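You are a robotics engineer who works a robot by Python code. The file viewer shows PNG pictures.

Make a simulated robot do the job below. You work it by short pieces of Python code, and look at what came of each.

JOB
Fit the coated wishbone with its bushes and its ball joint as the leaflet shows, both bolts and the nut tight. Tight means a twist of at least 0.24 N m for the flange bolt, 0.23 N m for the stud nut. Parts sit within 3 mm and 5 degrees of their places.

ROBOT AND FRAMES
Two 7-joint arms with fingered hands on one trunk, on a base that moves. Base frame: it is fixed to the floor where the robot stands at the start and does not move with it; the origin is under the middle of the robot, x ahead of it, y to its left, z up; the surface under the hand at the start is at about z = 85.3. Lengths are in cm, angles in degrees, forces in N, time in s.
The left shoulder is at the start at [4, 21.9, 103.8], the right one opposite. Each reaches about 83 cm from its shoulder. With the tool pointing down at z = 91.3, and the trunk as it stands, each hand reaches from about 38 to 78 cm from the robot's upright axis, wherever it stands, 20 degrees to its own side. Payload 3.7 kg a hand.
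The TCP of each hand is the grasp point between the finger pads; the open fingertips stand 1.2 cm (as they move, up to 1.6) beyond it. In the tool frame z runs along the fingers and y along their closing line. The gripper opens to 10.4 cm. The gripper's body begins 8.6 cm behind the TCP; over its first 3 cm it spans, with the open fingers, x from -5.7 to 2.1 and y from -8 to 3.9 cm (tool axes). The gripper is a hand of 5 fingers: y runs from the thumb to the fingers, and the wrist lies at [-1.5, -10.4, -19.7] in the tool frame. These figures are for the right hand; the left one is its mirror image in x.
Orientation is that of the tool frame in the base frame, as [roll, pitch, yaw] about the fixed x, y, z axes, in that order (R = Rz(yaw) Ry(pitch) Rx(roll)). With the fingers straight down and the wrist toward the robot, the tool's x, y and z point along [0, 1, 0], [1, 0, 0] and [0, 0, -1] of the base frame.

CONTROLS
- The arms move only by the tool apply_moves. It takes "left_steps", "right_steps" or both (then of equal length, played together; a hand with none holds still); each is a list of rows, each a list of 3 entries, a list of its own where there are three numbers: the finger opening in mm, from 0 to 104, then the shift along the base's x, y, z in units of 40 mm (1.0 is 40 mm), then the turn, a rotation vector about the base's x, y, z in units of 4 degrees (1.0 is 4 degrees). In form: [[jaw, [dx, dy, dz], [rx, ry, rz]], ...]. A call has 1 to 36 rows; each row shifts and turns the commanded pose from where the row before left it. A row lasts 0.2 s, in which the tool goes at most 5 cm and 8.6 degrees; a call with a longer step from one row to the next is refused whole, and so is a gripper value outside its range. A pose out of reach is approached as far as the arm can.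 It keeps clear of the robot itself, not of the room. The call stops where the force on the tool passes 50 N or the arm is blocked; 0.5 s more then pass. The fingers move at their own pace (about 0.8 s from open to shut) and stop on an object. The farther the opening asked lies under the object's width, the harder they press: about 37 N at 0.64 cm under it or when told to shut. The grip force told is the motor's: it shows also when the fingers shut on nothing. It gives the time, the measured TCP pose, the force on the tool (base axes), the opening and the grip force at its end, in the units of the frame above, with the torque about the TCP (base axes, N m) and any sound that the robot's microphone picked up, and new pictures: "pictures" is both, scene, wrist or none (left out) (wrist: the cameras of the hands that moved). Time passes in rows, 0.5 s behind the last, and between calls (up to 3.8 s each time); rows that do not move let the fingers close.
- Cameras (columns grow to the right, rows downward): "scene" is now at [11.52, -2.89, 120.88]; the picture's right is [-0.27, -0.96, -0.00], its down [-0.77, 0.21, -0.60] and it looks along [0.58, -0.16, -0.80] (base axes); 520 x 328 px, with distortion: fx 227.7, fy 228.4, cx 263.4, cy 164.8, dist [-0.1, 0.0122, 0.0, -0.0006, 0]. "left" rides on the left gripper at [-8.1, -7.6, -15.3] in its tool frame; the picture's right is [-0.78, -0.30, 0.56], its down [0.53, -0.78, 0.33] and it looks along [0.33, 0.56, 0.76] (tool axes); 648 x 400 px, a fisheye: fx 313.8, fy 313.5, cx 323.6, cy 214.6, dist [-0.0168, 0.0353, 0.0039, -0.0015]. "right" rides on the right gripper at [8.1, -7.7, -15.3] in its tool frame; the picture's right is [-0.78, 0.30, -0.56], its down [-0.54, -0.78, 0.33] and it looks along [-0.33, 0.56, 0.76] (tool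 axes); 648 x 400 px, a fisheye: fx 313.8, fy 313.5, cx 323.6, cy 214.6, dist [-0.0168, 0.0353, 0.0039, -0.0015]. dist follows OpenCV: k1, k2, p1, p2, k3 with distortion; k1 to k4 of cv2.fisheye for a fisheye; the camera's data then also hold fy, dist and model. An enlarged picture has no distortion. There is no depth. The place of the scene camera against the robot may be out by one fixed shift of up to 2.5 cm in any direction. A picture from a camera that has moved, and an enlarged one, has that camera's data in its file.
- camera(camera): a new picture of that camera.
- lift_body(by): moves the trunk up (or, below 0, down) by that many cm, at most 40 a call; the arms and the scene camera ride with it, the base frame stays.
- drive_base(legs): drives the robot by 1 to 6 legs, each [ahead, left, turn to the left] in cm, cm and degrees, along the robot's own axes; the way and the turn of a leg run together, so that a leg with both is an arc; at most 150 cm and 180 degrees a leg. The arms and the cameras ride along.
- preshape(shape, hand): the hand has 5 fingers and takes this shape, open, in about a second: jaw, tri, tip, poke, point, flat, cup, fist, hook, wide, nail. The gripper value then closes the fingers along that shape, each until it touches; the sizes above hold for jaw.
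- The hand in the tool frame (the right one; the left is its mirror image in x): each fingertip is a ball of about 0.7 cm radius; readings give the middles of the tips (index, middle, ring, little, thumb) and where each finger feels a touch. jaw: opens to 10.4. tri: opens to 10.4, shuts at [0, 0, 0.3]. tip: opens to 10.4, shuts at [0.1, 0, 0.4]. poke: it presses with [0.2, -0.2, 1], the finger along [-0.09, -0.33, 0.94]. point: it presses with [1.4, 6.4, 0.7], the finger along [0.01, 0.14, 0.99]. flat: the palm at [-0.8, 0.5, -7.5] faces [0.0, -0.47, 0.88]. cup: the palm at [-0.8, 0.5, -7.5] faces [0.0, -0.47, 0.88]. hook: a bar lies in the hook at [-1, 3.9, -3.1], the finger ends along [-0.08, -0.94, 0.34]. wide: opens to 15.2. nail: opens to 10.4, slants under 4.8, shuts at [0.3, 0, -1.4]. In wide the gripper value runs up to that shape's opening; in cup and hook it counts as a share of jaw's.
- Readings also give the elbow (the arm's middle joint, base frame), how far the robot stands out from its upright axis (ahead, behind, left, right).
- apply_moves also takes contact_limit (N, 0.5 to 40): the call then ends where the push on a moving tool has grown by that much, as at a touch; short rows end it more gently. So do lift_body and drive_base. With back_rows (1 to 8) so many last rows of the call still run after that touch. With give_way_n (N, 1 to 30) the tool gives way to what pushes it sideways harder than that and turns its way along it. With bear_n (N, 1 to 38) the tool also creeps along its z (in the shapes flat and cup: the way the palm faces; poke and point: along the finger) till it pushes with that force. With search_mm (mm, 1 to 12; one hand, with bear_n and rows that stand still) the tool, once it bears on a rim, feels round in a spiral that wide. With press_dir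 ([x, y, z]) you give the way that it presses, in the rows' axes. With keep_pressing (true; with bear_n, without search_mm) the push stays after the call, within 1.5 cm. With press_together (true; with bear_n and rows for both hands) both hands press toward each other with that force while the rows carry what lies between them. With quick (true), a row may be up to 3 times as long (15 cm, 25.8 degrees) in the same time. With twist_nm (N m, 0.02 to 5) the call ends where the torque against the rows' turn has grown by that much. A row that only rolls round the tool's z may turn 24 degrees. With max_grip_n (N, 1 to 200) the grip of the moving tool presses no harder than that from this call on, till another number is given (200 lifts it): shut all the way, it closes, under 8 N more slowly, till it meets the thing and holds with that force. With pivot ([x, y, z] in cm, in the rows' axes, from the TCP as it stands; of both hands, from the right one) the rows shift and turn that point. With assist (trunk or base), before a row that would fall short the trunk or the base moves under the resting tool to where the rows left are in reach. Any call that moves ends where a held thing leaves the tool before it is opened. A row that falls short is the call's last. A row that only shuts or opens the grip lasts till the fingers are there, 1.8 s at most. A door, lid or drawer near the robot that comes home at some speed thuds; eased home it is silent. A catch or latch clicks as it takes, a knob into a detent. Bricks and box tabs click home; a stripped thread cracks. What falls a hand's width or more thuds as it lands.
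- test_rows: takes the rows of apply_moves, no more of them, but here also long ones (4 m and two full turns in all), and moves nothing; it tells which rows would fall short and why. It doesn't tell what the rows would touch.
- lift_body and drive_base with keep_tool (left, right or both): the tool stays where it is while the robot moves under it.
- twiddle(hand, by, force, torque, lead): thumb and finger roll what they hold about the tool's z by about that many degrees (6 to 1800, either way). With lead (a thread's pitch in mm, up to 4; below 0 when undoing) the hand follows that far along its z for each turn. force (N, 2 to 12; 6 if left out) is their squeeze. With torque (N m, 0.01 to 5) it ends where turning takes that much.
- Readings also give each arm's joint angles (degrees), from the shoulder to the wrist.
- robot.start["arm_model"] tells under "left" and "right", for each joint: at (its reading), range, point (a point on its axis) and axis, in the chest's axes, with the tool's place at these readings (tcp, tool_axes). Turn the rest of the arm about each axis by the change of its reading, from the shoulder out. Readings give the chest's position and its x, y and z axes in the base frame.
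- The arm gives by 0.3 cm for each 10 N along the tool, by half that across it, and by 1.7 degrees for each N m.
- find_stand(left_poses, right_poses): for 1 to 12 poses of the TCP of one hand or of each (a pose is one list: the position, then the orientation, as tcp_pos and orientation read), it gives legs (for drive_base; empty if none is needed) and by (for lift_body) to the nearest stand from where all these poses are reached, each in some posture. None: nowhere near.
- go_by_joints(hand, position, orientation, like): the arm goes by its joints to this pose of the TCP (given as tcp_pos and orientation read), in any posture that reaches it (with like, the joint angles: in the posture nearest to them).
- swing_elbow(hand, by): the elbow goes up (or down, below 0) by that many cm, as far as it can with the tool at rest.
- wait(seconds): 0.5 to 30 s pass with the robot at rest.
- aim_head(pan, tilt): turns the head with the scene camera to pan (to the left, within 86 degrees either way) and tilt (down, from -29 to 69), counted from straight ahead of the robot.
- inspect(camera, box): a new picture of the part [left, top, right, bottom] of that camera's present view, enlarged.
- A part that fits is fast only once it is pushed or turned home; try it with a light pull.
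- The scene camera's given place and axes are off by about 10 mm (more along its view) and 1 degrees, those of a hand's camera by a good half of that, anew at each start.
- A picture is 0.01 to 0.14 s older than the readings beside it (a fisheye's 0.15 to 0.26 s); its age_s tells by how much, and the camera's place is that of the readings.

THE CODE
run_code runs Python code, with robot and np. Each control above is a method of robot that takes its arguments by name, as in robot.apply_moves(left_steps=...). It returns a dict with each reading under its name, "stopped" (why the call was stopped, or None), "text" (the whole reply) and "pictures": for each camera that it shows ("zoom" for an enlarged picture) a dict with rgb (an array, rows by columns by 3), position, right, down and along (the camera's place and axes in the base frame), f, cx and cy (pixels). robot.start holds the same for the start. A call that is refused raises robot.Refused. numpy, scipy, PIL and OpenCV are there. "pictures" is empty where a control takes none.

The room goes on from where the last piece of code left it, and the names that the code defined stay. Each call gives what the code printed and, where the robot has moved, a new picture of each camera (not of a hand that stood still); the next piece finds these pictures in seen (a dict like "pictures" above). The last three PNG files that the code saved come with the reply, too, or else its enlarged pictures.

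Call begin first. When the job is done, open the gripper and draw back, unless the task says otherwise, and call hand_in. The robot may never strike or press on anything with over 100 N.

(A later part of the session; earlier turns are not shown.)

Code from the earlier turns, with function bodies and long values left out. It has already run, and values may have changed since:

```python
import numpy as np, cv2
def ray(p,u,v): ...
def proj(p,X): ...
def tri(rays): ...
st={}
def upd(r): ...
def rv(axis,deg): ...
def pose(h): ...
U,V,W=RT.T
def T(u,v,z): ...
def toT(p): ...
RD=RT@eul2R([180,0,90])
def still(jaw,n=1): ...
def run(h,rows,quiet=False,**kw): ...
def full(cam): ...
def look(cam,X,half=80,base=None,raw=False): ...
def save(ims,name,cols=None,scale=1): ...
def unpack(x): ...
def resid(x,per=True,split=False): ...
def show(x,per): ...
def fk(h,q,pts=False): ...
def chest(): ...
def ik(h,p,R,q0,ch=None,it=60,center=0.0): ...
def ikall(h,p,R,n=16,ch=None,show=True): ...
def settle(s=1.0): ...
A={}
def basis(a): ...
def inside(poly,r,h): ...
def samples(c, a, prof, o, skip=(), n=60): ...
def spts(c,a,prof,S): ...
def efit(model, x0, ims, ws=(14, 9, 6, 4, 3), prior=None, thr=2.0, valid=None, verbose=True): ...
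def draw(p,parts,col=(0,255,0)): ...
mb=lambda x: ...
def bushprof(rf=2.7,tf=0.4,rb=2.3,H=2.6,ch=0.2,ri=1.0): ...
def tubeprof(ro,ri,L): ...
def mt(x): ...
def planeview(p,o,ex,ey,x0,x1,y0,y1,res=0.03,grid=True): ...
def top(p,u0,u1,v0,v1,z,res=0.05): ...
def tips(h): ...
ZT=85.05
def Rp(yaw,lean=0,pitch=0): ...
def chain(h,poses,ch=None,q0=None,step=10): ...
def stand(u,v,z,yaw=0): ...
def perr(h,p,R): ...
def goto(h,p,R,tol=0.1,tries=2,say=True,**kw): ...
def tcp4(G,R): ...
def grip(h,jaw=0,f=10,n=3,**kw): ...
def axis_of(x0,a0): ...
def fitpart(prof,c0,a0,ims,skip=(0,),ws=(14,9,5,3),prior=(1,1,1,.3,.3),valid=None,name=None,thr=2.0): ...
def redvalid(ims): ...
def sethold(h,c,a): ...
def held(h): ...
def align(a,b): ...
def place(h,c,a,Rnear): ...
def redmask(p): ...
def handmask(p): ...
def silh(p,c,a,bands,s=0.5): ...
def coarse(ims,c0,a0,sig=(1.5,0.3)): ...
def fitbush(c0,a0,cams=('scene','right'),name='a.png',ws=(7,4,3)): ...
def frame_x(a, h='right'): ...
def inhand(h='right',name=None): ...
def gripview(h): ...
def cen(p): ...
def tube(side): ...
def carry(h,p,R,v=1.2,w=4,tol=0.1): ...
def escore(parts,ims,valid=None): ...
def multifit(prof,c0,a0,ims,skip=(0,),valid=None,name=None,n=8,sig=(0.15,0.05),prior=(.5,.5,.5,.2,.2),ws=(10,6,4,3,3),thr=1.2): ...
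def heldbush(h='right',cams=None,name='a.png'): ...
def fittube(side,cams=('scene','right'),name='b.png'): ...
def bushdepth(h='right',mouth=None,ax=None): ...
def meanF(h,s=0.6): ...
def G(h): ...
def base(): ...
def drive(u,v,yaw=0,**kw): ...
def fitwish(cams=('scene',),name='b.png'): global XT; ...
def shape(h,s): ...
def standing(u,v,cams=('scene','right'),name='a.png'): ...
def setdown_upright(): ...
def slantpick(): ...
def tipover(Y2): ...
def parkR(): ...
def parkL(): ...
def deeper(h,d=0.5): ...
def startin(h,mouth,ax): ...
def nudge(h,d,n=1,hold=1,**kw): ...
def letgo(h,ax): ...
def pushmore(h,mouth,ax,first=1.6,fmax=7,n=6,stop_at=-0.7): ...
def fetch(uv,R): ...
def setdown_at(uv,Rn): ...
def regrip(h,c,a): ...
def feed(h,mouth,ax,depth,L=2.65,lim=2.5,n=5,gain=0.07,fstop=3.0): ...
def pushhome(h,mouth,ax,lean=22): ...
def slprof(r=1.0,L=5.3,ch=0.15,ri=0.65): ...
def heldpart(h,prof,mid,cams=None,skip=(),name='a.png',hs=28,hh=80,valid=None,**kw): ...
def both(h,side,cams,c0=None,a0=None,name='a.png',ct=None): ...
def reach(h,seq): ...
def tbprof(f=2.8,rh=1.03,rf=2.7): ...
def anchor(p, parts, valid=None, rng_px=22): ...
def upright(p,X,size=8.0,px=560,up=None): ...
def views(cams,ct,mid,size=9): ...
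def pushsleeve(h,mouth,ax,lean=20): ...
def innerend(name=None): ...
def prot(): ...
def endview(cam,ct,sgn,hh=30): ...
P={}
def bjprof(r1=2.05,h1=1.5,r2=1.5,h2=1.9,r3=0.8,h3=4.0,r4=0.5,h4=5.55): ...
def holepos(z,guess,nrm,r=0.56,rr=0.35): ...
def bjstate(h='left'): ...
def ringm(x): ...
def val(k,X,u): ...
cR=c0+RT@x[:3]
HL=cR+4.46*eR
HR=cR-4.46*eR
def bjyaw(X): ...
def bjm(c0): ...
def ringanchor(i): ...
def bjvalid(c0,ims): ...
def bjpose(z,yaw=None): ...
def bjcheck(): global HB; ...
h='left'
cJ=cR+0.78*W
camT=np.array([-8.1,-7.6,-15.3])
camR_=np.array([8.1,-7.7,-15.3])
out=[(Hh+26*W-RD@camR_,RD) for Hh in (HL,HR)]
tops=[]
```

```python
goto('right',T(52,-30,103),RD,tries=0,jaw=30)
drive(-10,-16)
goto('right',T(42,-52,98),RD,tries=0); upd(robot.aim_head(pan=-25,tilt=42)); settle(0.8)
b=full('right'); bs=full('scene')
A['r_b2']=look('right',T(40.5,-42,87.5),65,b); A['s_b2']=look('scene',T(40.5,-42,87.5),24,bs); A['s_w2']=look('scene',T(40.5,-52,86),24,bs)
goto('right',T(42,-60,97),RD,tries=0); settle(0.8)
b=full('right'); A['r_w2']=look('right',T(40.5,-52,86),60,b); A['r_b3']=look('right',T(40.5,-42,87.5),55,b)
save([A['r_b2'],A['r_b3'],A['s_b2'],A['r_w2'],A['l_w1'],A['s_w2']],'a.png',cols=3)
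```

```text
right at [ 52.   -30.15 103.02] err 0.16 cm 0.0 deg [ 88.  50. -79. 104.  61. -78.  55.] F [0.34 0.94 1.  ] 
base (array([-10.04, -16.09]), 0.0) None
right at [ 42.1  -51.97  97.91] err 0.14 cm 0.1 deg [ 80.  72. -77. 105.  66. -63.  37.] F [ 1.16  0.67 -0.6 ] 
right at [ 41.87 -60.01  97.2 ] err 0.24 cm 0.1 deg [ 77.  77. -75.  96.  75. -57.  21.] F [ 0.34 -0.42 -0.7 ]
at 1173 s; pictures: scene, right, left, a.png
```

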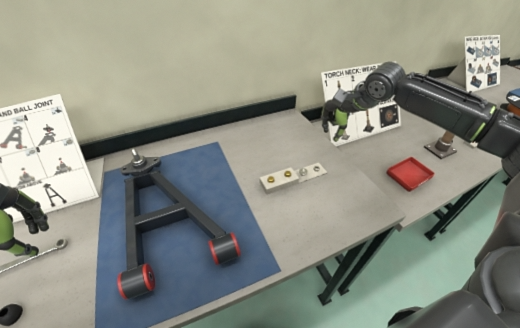

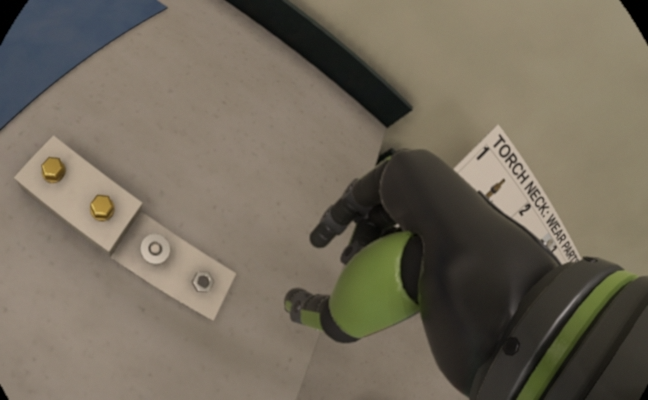

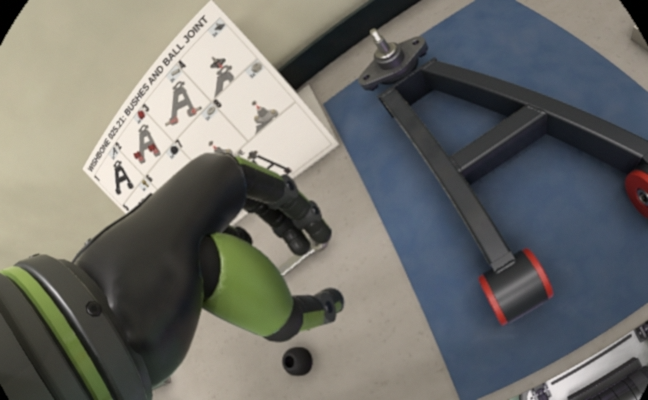

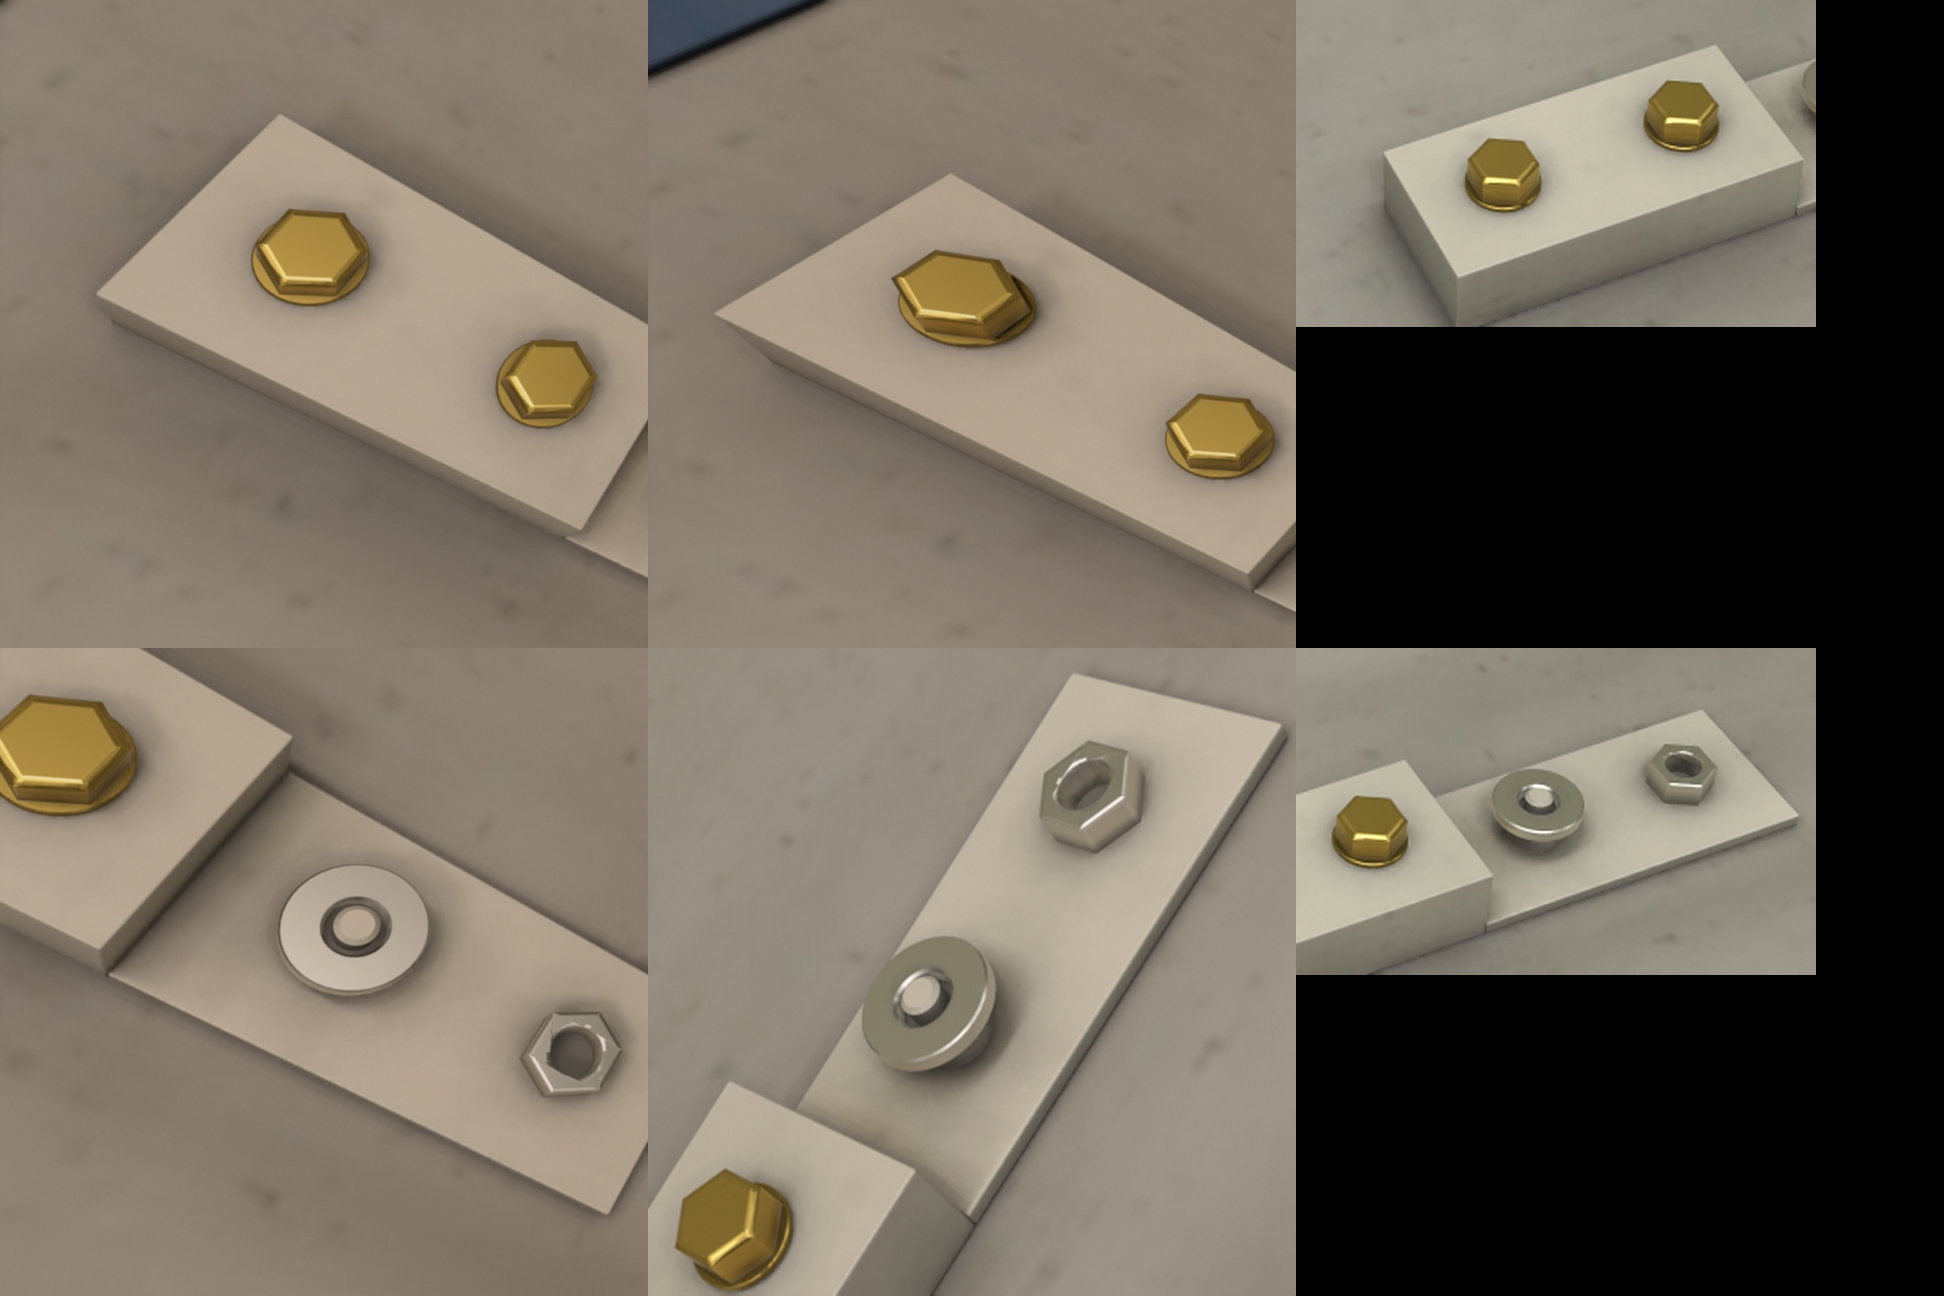

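```python
goto('right',T(40,-48,99),RD,tries=0)
a=A
D=dict(b1=[('r_b2',311,245),('r_b3',954-648,285),('s_b2',1503-1296,159)],
 b2=[('r_b2',551,375),('r_b3',1214-648,425),('s_b2',1683-1296,100),('l_w1',715-648,1213-648),('s_w2',1371-1296,815-648),('r_w2',57,738-648)],
 wa=[('r_w2',354,928-648),('l_w1',925-648,999-648),('s_w2',1538-1296,801-648)],
 peg=[('r_w2',357,925-648),('l_w1',921-648,995-648),('s_w2',1539-1296,796-648)],
 nut=[('r_w2',573,1051-648),('l_w1',1083-648,783-648),('s_w2',1682-1296,765-648)],
 blk=[('s_b2',1802-1296,158),('r_b2',582,529),('r_b3',1249-648,574),('l_w1',915-648,1170-648)],
 plate=[('r_w2',609,1213-648),('l_w1',1281-648,724-648),('s_w2',1798-1296,816-648)])
for n,pts in D.items():
    X,e=tri([ray(A[k],u,v) for k,u,v in pts]); P[n]=X; print(n,toT(X),np.round(e,2))
save([planeview(A[k],P[n],-V,-U,-2,2,-2,2,res=0.01) for k,n in(('r_b2','b1'),('r_b2','b2'),('r_w2','wa'),('r_w2','nut'))],'a.png')
```

```text
right at [ 40.02 -47.83  98.93] err 0.19 cm 0.1 deg [ 82.  71. -78. 113.  63. -68.  46.] F [0.42 0.34 0.2 ] 
b1 [ 40.72 -40.34  88.35] [0.08 0.07 0.03]
b2 [ 40.65 -45.88  88.38] [0.08 0.05 0.02 0.11 0.05 0.04]
wa [ 40.56 -51.43  86.69] [0.04 0.04 0.06]
peg [ 40.6  -51.45  86.84] [0.03 0.03 0.05]
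nut [ 40.49 -56.4   86.18] [0.03 0.06 0.07]
blk [ 38.16 -48.37  87.3 ] [0.05 0.04 0.06 0.03]
plate [ 38.05 -58.92  85.23] [0.03 0.02 0.05]
at 1175 s; pictures: scene, right, a.png
```

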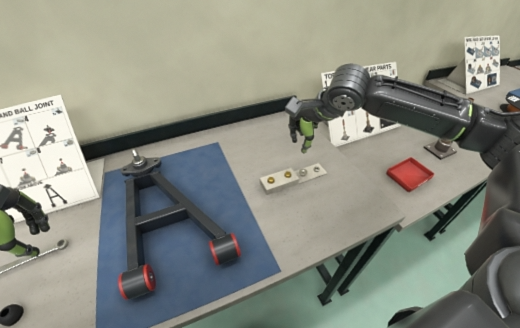

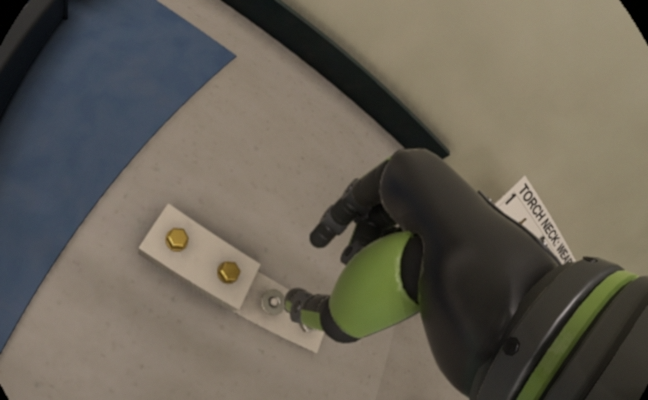

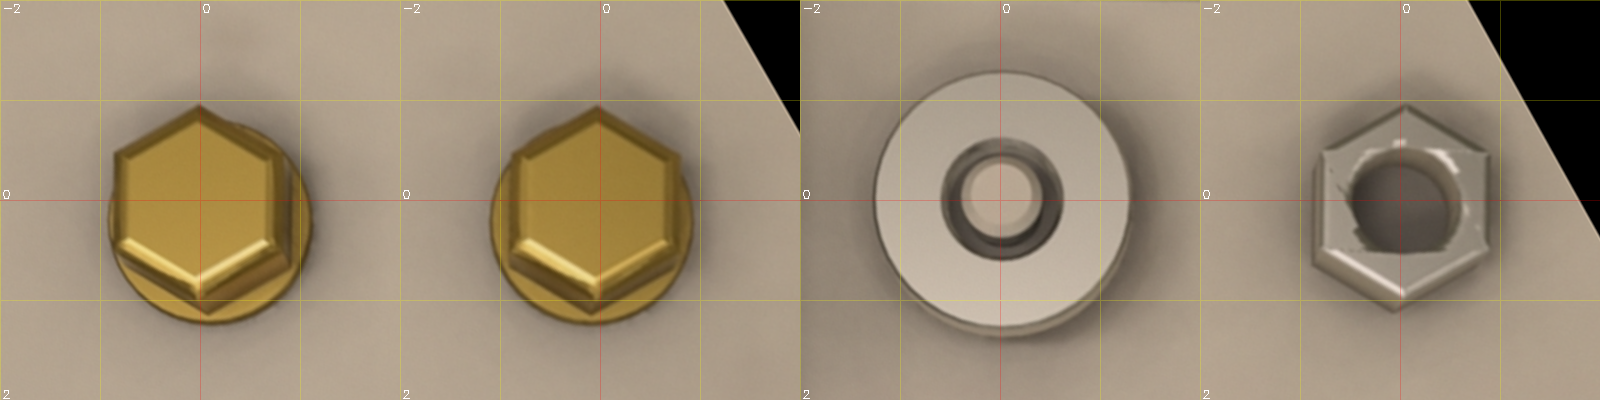

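```python
h='right'
Rq=Rp(30)
goto(h,T(31,-42,90),Rq,tries=0)
upd(robot.aim_head(pan=-25,tilt=45))
ims=[]
for s in('tip','nail'):
    shape(h,s); 
    for jw in(27,17):
        run(h,still(jw,3),quiet=True); settle(0.5); print(s,jw,st[h+'_opening'],st[h+'_fingertips'])
    Xc=tips(h)[[0,4]].mean(0)
    ims+=[upright(look(h,Xc,70),Xc,7,450),upright(look('scene',Xc,24),Xc,7,450)]
    p,R=pose(h); d=(Xc[2]-ZT)-1.5
    nudge(h,-d*W,n=3,quiet=True)
    r=nudge(h,-1.2*W,n=12,hold=0,contact_limit=1.5,quiet=True); F,r=meanF(h); print(' touch: TCP above bench %.2f'%(pose(h)[0][2]-ZT),'tips above',tips(h)[[0,4],2]-ZT,toT(F),r.get('right_touch'))
    nudge(h,(90-pose(h)[0][2])*W,n=3,quiet=True)
save(ims,'a.png')
```

```text
right at [ 31.3  -42.16  90.03] err 0.34 cm 0.4 deg [ 69.  78. -84. 126.  62. -46.  25.] F [-1.04  0.31 -0.3 ] 
tip 27 2.49 [[0.06, 2.01, 0.34], [-0.92, -0.43, -4.76], [-2.47, -0.7, -5.48], [-3.69, -0.83, -6.22], [0.04, -2.09, 0.32]]
tip 17 1.88 [[0.0, 1.48, 0.35], [-0.92, -0.43, -4.76], [-2.48, -0.67, -5.57], [-3.51, -0.91, -6.27], [0.1, -1.65, 0.36]]
 touch: TCP above bench 1.15 tips above [0.79 0.79] [-0.27 -0.58  1.77] [[0.25, 1.71, 1.18], None, None, None, None]
nail 27 2.75 [[0.22, 2.0, -1.42], [-0.92, -0.43, -4.76], [-2.5, -0.64, -5.53], [-3.72, -0.8, -6.11], [0.24, -2.06, -1.51]]
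nail 17 1.77 [[0.28, 1.61, -1.35], [-0.92, -0.43, -4.76], [-2.5, -0.64, -5.53], [-3.65, -0.85, -6.14], [0.23, -1.56, -1.56]]
 touch: TCP above bench -0.61 tips above [0.73 0.83] [-0.   -0.37  0.29] None
at 1200 s; pictures: scene, right, a.png
```

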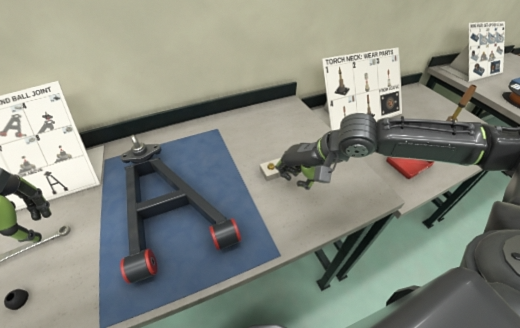

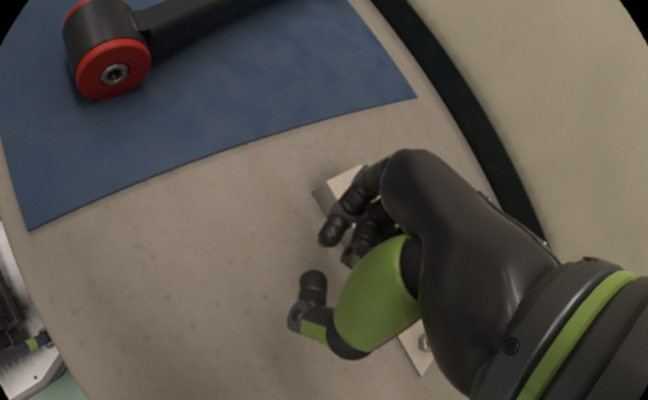

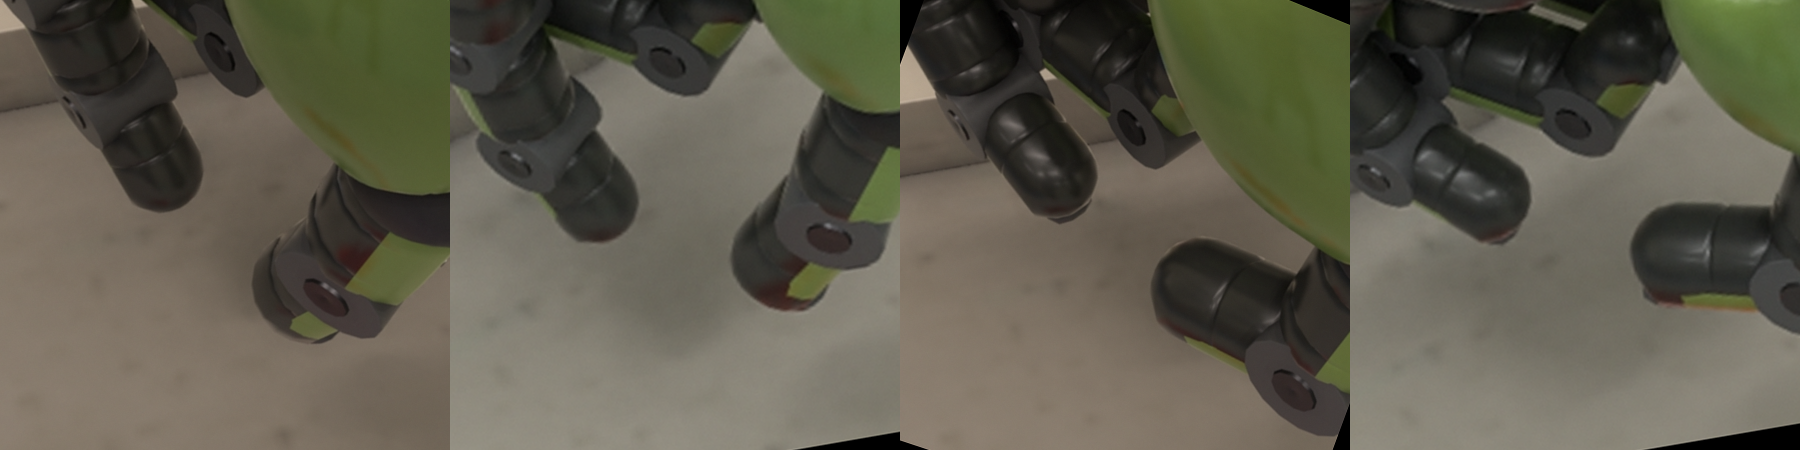

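```python
h='right'
shape(h,'tip')
Rb2=Rp(29); ZB=87.3
b2=np.r_[P['b2'][:2],ZB]
goto(h,T(33,-43,93),Rb2,jaw=26,tries=0)
goto(h,b2+3.6*W,Rb2,v=1.5,tries=0)
goto(h,b2+2.5*W,Rb2,v=0.5,tol=0.07); settle(0.7)
def hexpts(c,yaw,r=0.98,n=W): return np.array([c+r*(rv(n,yaw+60*k)@U) for k in range(7)])
def mark(z,pts,col=(0,255,0),line=False):
    im=z['rgb'] if isinstance(z,dict) else z
    u=np.round(proj(z,pts)).astype(int)
    if line: cv2.polylines(im,[u.reshape(-1,1,2)],False,col,1)
    else:
        for q in u: cv2.drawMarker(im,(int(q[0]),int(q[1])),col,cv2.MARKER_CROSS,12,1)
    return z
ims=[]
for cm,hh in(('right',70),('scene',22)):
    z=upright(look(cm,b2+1.5*W,hh),b2+1.5*W,7,560); mark(z,hexpts(b2+1.0*W,-1),line=True); mark(z,tips(h)[[0,4]],(255,0,0)); ims.append(z)
save(ims,'a.png'); print((tips(h)[[0,4]]-b2)@Rb2)
```

```text
right at [ 32.89 -42.98  93.13] err 0.17 cm 0.4 deg [ 70.  78. -78. 124.  70. -50.  21.] F [-0.09  0.29  0.5 ] 
right at [ 40.47 -46.01  90.85] err 0.22 cm 0.2 deg [ 69.  69. -77. 104.  77. -48.   7.] F [ 1.04  0.01 -0.1 ] 
right at [ 40.68 -45.86  89.83] err 0.05 cm 0.1 deg [ 70.  68. -80. 103.  77. -46.   7.] F [-0.28  0.23 -0.1 ] 
[[ 0.03  2.06 -2.08]
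 [ 0.05 -2.01 -2.24]]
at 1206 s; pictures: scene, right, a.png
```

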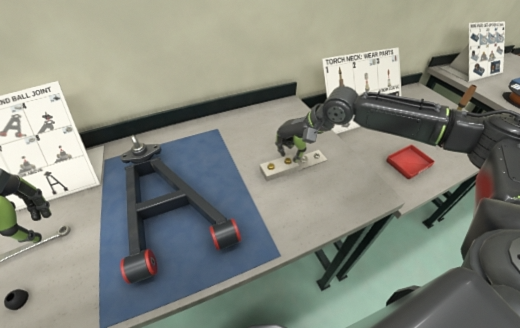

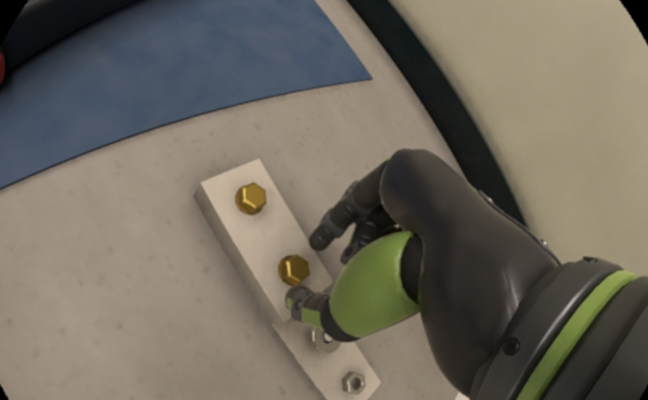

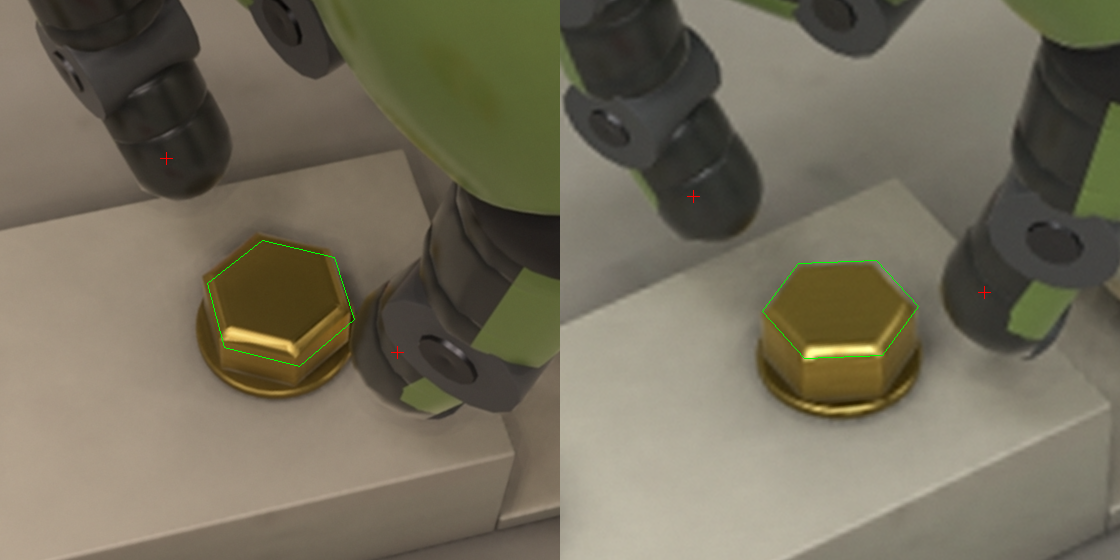

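```python
h='right'
nudge(h,-0.9*W+Rb2@np.array([0.04,0.03,0]),n=3,quiet=True)
r=nudge(h,-0.8*W,n=9,hold=0,contact_limit=1.5,quiet=True); F,r=meanF(h); print('TCP above block %.2f'%(pose(h)[0][2]-ZB),toT(F),r.get('right_touch'))
grip(h,0,8,n=4); F,r=meanF(h); print(toT(F),(tips(h)[[0,4]]-b2)@Rb2,r.get('right_touch'))
sethold(h,b2,W)
i0=upright(look(h,b2+1*W,70),b2+1*W,6,480)
r=nudge(h,0.8*W,n=3,hold=1); settle(0.8); c,a=held(h)
save([i0,upright(look(h,c+1*W,70),c+.5*W,6,480),upright(look('scene',c+1*W,22),c+.5*W,6,480)],'a.png')
```

```text
TCP above block 1.35 [-0.32  0.04  0.6 ] [[0.34, 2.14, 1.2], None, None, None, None]
right t 1211.0 T [ 40.68 -45.89  88.64] F [ 0.43 -0.39  0.2 ] M [ 0.   -0.01  0.02] open 1.41 grip 7.9 z [-0. -0. -1.] y [ 0.87  0.48 -0.  ] stop None
   > left_mean force: [0.01, 0.07, 0.03]
   > right_mean force: [0.05, -0.2, 0.87]
   > right_touch: [[0.12, 0.94, 0.38], -, -, -, [-0.01, -0.99, 0.32]]
   > right joints allow a turn about the tool's z of: [160.0, -160.0]
   tips [0.02, 1.26, 0.41] [0.02, -1.35, 0.35]
[-0.22 -0.    0.74] [[ 0.01  1.28 -0.94]
 [ 0.15 -1.32 -1.05]] [[0.04, 0.92, 0.4], None, None, None, [0.1, -0.82, 0.29]]
right t 1212.7 T [ 40.69 -45.8   89.49] F [-0.76  0.08 -0.5 ] M [0.04 0.   0.01] open 1.43 grip 7.7 z [-0. -0. -1.] y [ 0.87  0.48 -0.  ] stop None
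   > right_touch: [[0.12, 0.71, 0.37], -, -, -, [0.11, -0.86, 0.3]]
   > right joints allow a turn about the tool's z of: [160.0, -160.0]
at 1214 s; pictures: scene, right, a.png
```

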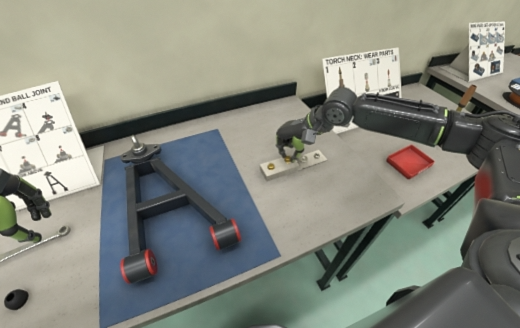

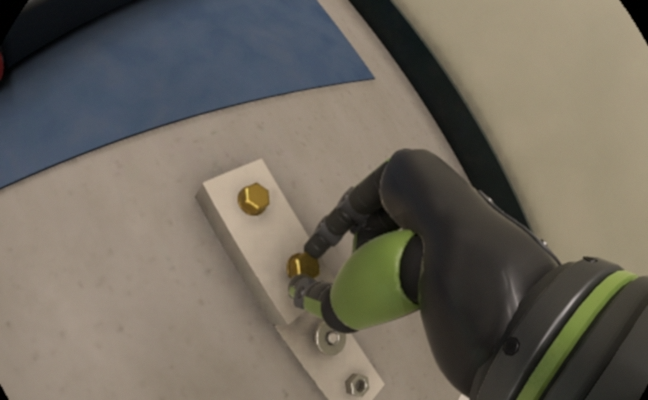

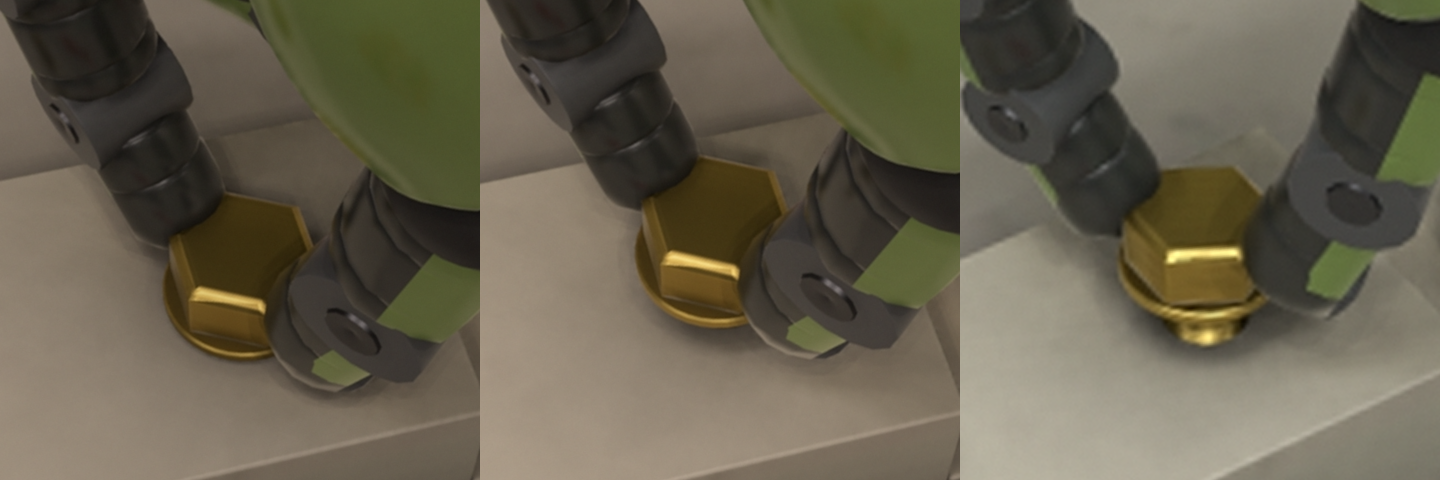

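```python
h='right'
r=nudge(h,-0.85*W,n=6,hold=1,contact_limit=2.5,quiet=True)
run(h,still(22,3),quiet=True)
for k in range(4):
    F,r=meanF(h); print('TCP above block %.2f'%(pose(h)[0][2]-ZB),toT(F),r.get('right_touch'))
    if F@W>3.2: break
    nudge(h,-0.1*W,n=1,hold=1,quiet=True)
grip(h,0,8,n=4); F,r=meanF(h); print(toT(F),(tips(h)[[0,4]]-b2)@Rb2,r.get('right_touch'))
sethold(h,b2,W)
i0=upright(look('scene',b2+1*W,22),b2+1*W,6,480)
r=nudge(h,1.0*W,n=3,hold=1); settle(0.8); c,a=held(h)
save([i0,upright(look(h,c+1*W,70),c+.5*W,6,480),upright(look('scene',c+1*W,22),c+.5*W,6,480)],'a.png')
```

```text
TCP above block 1.34 [-0.07 -0.24  0.39] [[0.46, 1.88, 1.17], None, None, None, None]
TCP above block 1.32 [0.34 0.24 2.23] [[0.33, 1.82, 1.21], None, None, None, None]
TCP above block 1.41 [-0.21  0.08  4.82] [[0.48, 1.84, 1.29], None, None, None, [0.39, -2.13, 1.2]]
right t 1221.0 T [ 40.83 -45.54  88.67] F [-0.15  0.48  3.  ] M [-0.01  0.01 -0.01] open 1.68 grip 8.2 z [-0. -0. -1.] y [ 0.87  0.48 -0.  ] stop None
   > left_mean force: [0.13, -0.07, -0.17]
   > right_mean force: [-0.67, -0.16, 4.77]
   > right_touch: [[0.22, 1.0, 0.51], -, -, -, [0.12, -1.01, 0.58]]
   > right joints allow a turn about the tool's z of: [160.0, -160.0]
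   tips [0.19, 1.37, 0.35] [-0.02, -1.27, 0.19]
[-0.04  0.31  3.6 ] [[ 0.46  1.68 -1.02]
 [ 0.24 -0.96 -1.19]] [[0.05, 1.15, 0.66], None, None, None, [0.17, -0.9, 0.41]]
right t 1222.5 T [ 40.73 -45.75  89.46] F [-0.07 -0.12 -1.  ] M [-0.03 -0.01 -0.02] open 1.59 grip 7.9 z [-0.   -0.01 -1.  ] y [ 0.87  0.48 -0.01] stop None
   > right_touch: [[0.09, 1.01, 0.31], -, -, -, [-0.03, -0.85, 0.32]]
   > right joints allow a turn about the tool's z of: [160.0, -160.0]
at 1223 s; pictures: scene, a.png
```

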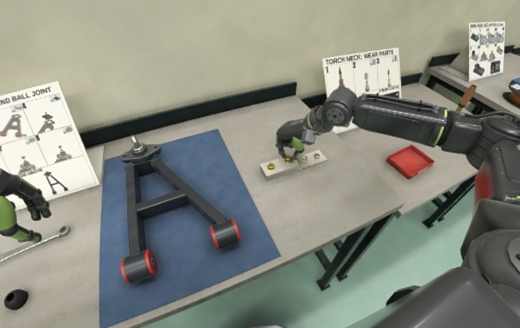

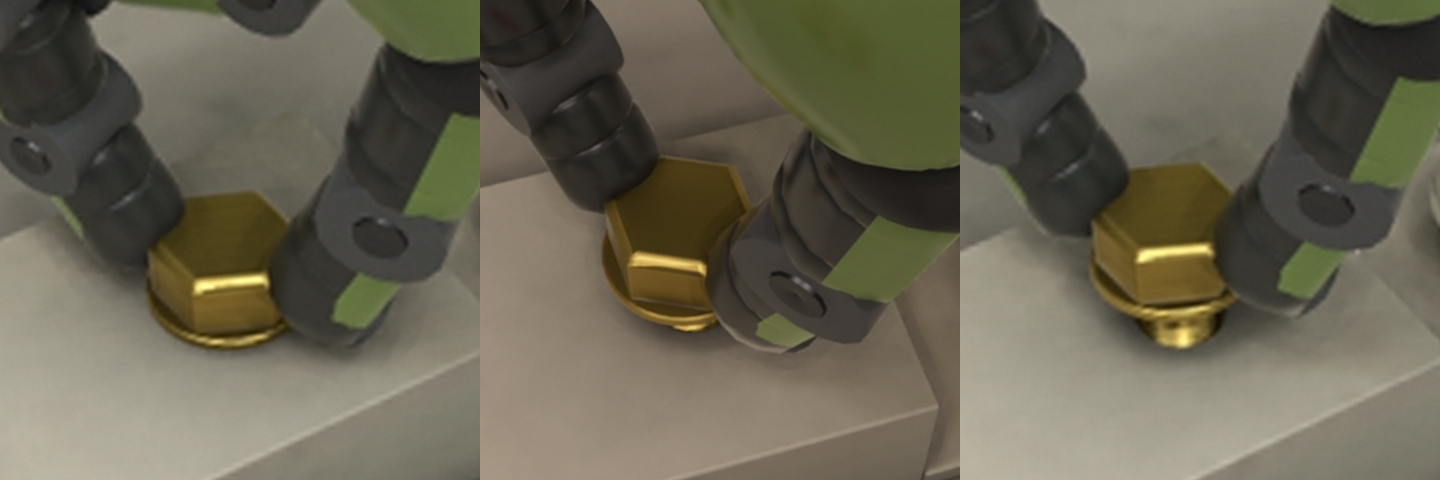

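```python
h='right'
r=nudge(h,-0.8*W,n=6,hold=1,contact_limit=2.5,quiet=True)
run(h,still(27,3),quiet=True)
nudge(h,2.5*W,n=3,quiet=True)
shape(h,'nail'); run(h,still(27,4),quiet=True); settle(0.5)
NM=np.array([0.25,0.0,-1.45])   # middle between the tips in the nail shape (right hand)
goto(h,b2+2.0*W-Rb2@NM,Rb2,v=0.7,tol=0.07); settle(0.5); print((tips(h)[[0,4]]-b2)@Rb2)
nudge(h,-0.8*W,n=3,quiet=True)
r=nudge(h,-0.8*W,n=9,hold=0,contact_limit=2,quiet=True); F,r=meanF(h); print('tips',(tips(h)[[0,4]]-b2)@Rb2,toT(F),r.get('right_touch'))
i0=upright(look('scene',b2+1*W,22),b2+1*W,6,480)
grip(h,0,6,n=4); F,r=meanF(h); print(toT(F),(tips(h)[[0,4]]-b2)@Rb2,r.get('right_touch'))
sethold(h,b2,W)
i1=upright(look('scene',b2+1*W,22),b2+1*W,6,480)
r=nudge(h,0.9*W,n=3,hold=1); settle(0.8); c,a=held(h)
save([i0,i1,upright(look(h,c+1*W,70),c+.5*W,6,480),upright(look('scene',c+1*W,22),c+.5*W,6,480)],'a.png')
```

```text
right at [ 40.72 -46.05  88.1 ] err 0.26 cm 0.5 deg [ 67.  68. -79. 101.  75. -44.   7.] F [ 0.09 -0.29  0.6 ] 
[[ 0.07  2.08 -2.1 ]
 [-0.04 -2.26 -2.33]]
tips [[-0.11  2.06 -0.75]
 [-0.19 -2.21 -0.99]] [-0.34  0.05  2.53] [[0.64, 1.62, -0.54], None, None, None, None]
right t 1240.9 T [ 40.86 -46.17  86.73] F [ 0.87 -0.78  2.5 ] M [ 0.03 -0.02  0.01] open 1.44 grip 5.8 z [ 0.01 -0.   -1.  ] y [0.87 0.49 0.  ] stop None
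   > left_mean force: [0.03, 0.09, 0.28]
   > right_mean force: [0.87, 0.09, 2.28]
   > right_touch: [[0.42, 0.97, -0.73], -, -, -, [0.05, -0.91, -1.27]]
   > right joints allow a turn about the tool's z of: [170.0, -160.0]
   tips [0.34, 1.42, -1.36] [0.25, -1.49, -1.63]
[ 0.69 -0.13  2.42] [[-0.    1.46 -0.79]
 [-0.1  -1.45 -1.05]] [[0.43, 0.99, -0.64], None, None, None, [0.07, -0.96, -1.27]]
right t 1242.4 T [ 40.82 -46.08  87.36] F [ 1.81 -0.8  -0.8 ] M [-0.02 -0.04  0.  ] open 1.33 grip 6.0 z [ 0.   -0.01 -1.  ] y [ 0.87  0.49 -0.  ] stop None
   > right_touch: [[0.21, 0.86, -0.84], -, -, -, [0.15, -0.96, -1.32]]
   > right joints allow a turn about the tool's z of: [160.0, -160.0]
at 1243 s; pictures: scene, right, a.png
```

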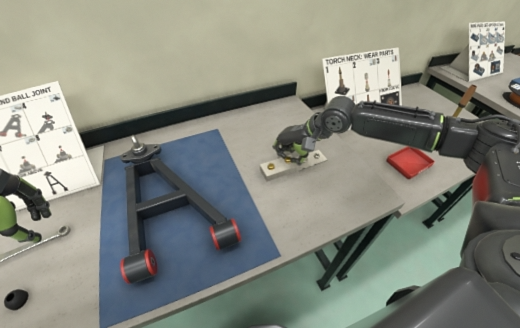

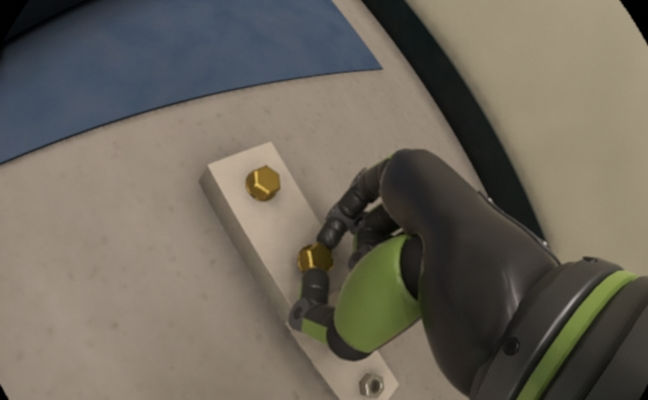

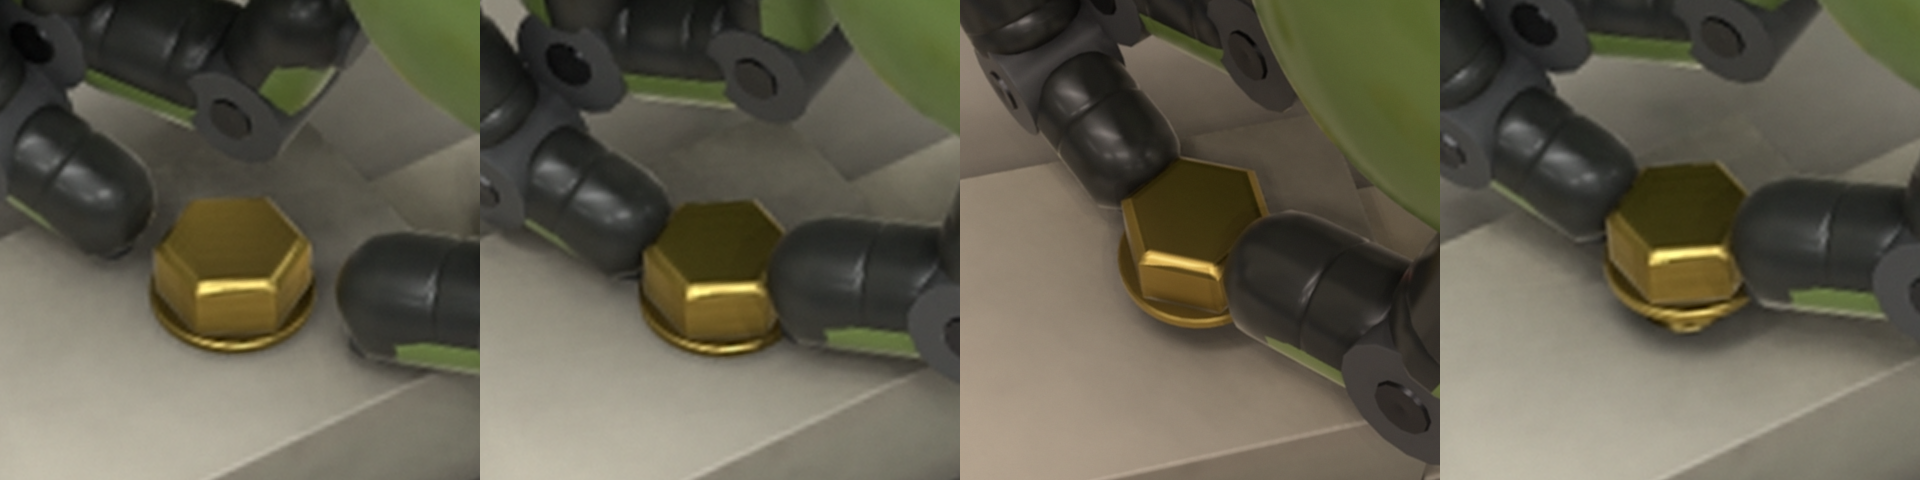

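```python
h='right'
r=nudge(h,-0.75*W,n=6,hold=1,contact_limit=2.5,quiet=True)
run(h,still(27,3),quiet=True)
nudge(h,4*W,n=4,quiet=True)
shape(h,'tip'); run(h,still(24,4),quiet=True)
goto(h,b2+2.5*W-0.04*Rb2[:,0],Rb2,v=0.7,tol=0.07); settle(0.6)
ims=[]
for cm,hh in(('right',70),('scene',22)):
    z=upright(look(cm,b2+1.5*W,hh),b2+1.5*W,6,480); mark(z,hexpts(b2+1.0*W,-1),line=True); ims.append(z)
nudge(h,-0.85*W,n=3,quiet=True)
r=nudge(h,-0.8*W,n=9,hold=0,contact_limit=2,quiet=True); F,r=meanF(h); print('TCP above block %.2f'%(pose(h)[0][2]-ZB),toT(F),r.get('right_touch'))
grip(h,0,6,n=4); F,r=meanF(h); print(toT(F),(tips(h)[[0,4]]-b2)@Rb2,r.get('right_touch'))
sethold(h,b2,W)
r=nudge(h,1.0*W,n=3,hold=1); settle(0.8); c,a=held(h); b=full(h)
i0=look(h,c+.7*W,45,b); settle(15); i1=look(h,c+.7*W,45,b); print(st[h+'_opening'],st[h+'_fingertips'],r.get('right_touch'))
save(ims,'a.png'); save([i0,i1,np.clip(128+2*(i1['rgb'].astype(int)-i0['rgb']),0,255).astype(np.uint8)],'b.png')
```

```text
right at [ 40.78 -45.82  89.67] err 0.20 cm 0.5 deg [ 67.  68. -77. 103.  76. -48.   7.] F [0.07 0.44 0.2 ] 
TCP above block 1.30 [-0.26 -0.54  0.93] [[0.23, 2.17, 1.19], None, None, None, None]
right t 1259.0 T [ 40.6  -45.8   88.63] F [0.45 0.24 1.2 ] M [-0.03  0.03  0.  ] open 1.21 grip 4.9 z [-0.01  0.   -1.  ] y [ 0.88  0.48 -0.  ] stop None
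   > left_mean force: [-0.02, -0.05, -0.1]
   > right_mean force: [0.03, 0.0, 1.05]
   > right_touch: [[0.05, 0.97, 0.59], -, -, -, [-0.06, -0.78, 0.24]]
   > right joints allow a turn about the tool's z of: [160.0, -160.0]
   tips [-0.04, 1.32, 0.39] [-0.06, -1.44, 0.3]
[-0.37  0.27  1.42] [[ 0.05  1.33 -0.94]
 [ 0.04 -1.43 -1.03]] [[0.04, 0.93, 0.64], None, None, None, [-0.04, -0.78, 0.3]]
right t 1260.5 T [ 40.72 -45.88  89.75] F [0.38 0.12 0.3 ] M [ 0.01  0.   -0.02] open 1.21 grip 6.2 z [-0.  0. -1.] y [ 0.88  0.48 -0.  ] stop None
   > right_touch: [[0.0, 0.87, 0.4], -, -, -, [-0.06, -0.81, 0.34]]
   > right joints allow a turn about the tool's z of: [160.0, -160.0]
1.43 [[0.0, 1.37, 0.42], [-0.74, -0.25, -5.86], [-2.51, -0.4, -6.57], [-3.72, -0.47, -7.01], [-0.04, -1.3, 0.25]] [[0.0, 0.87, 0.4], None, None, None, [-0.06, -0.81, 0.34]]
at 1276 s; pictures: scene, right, a.png, b.png
```

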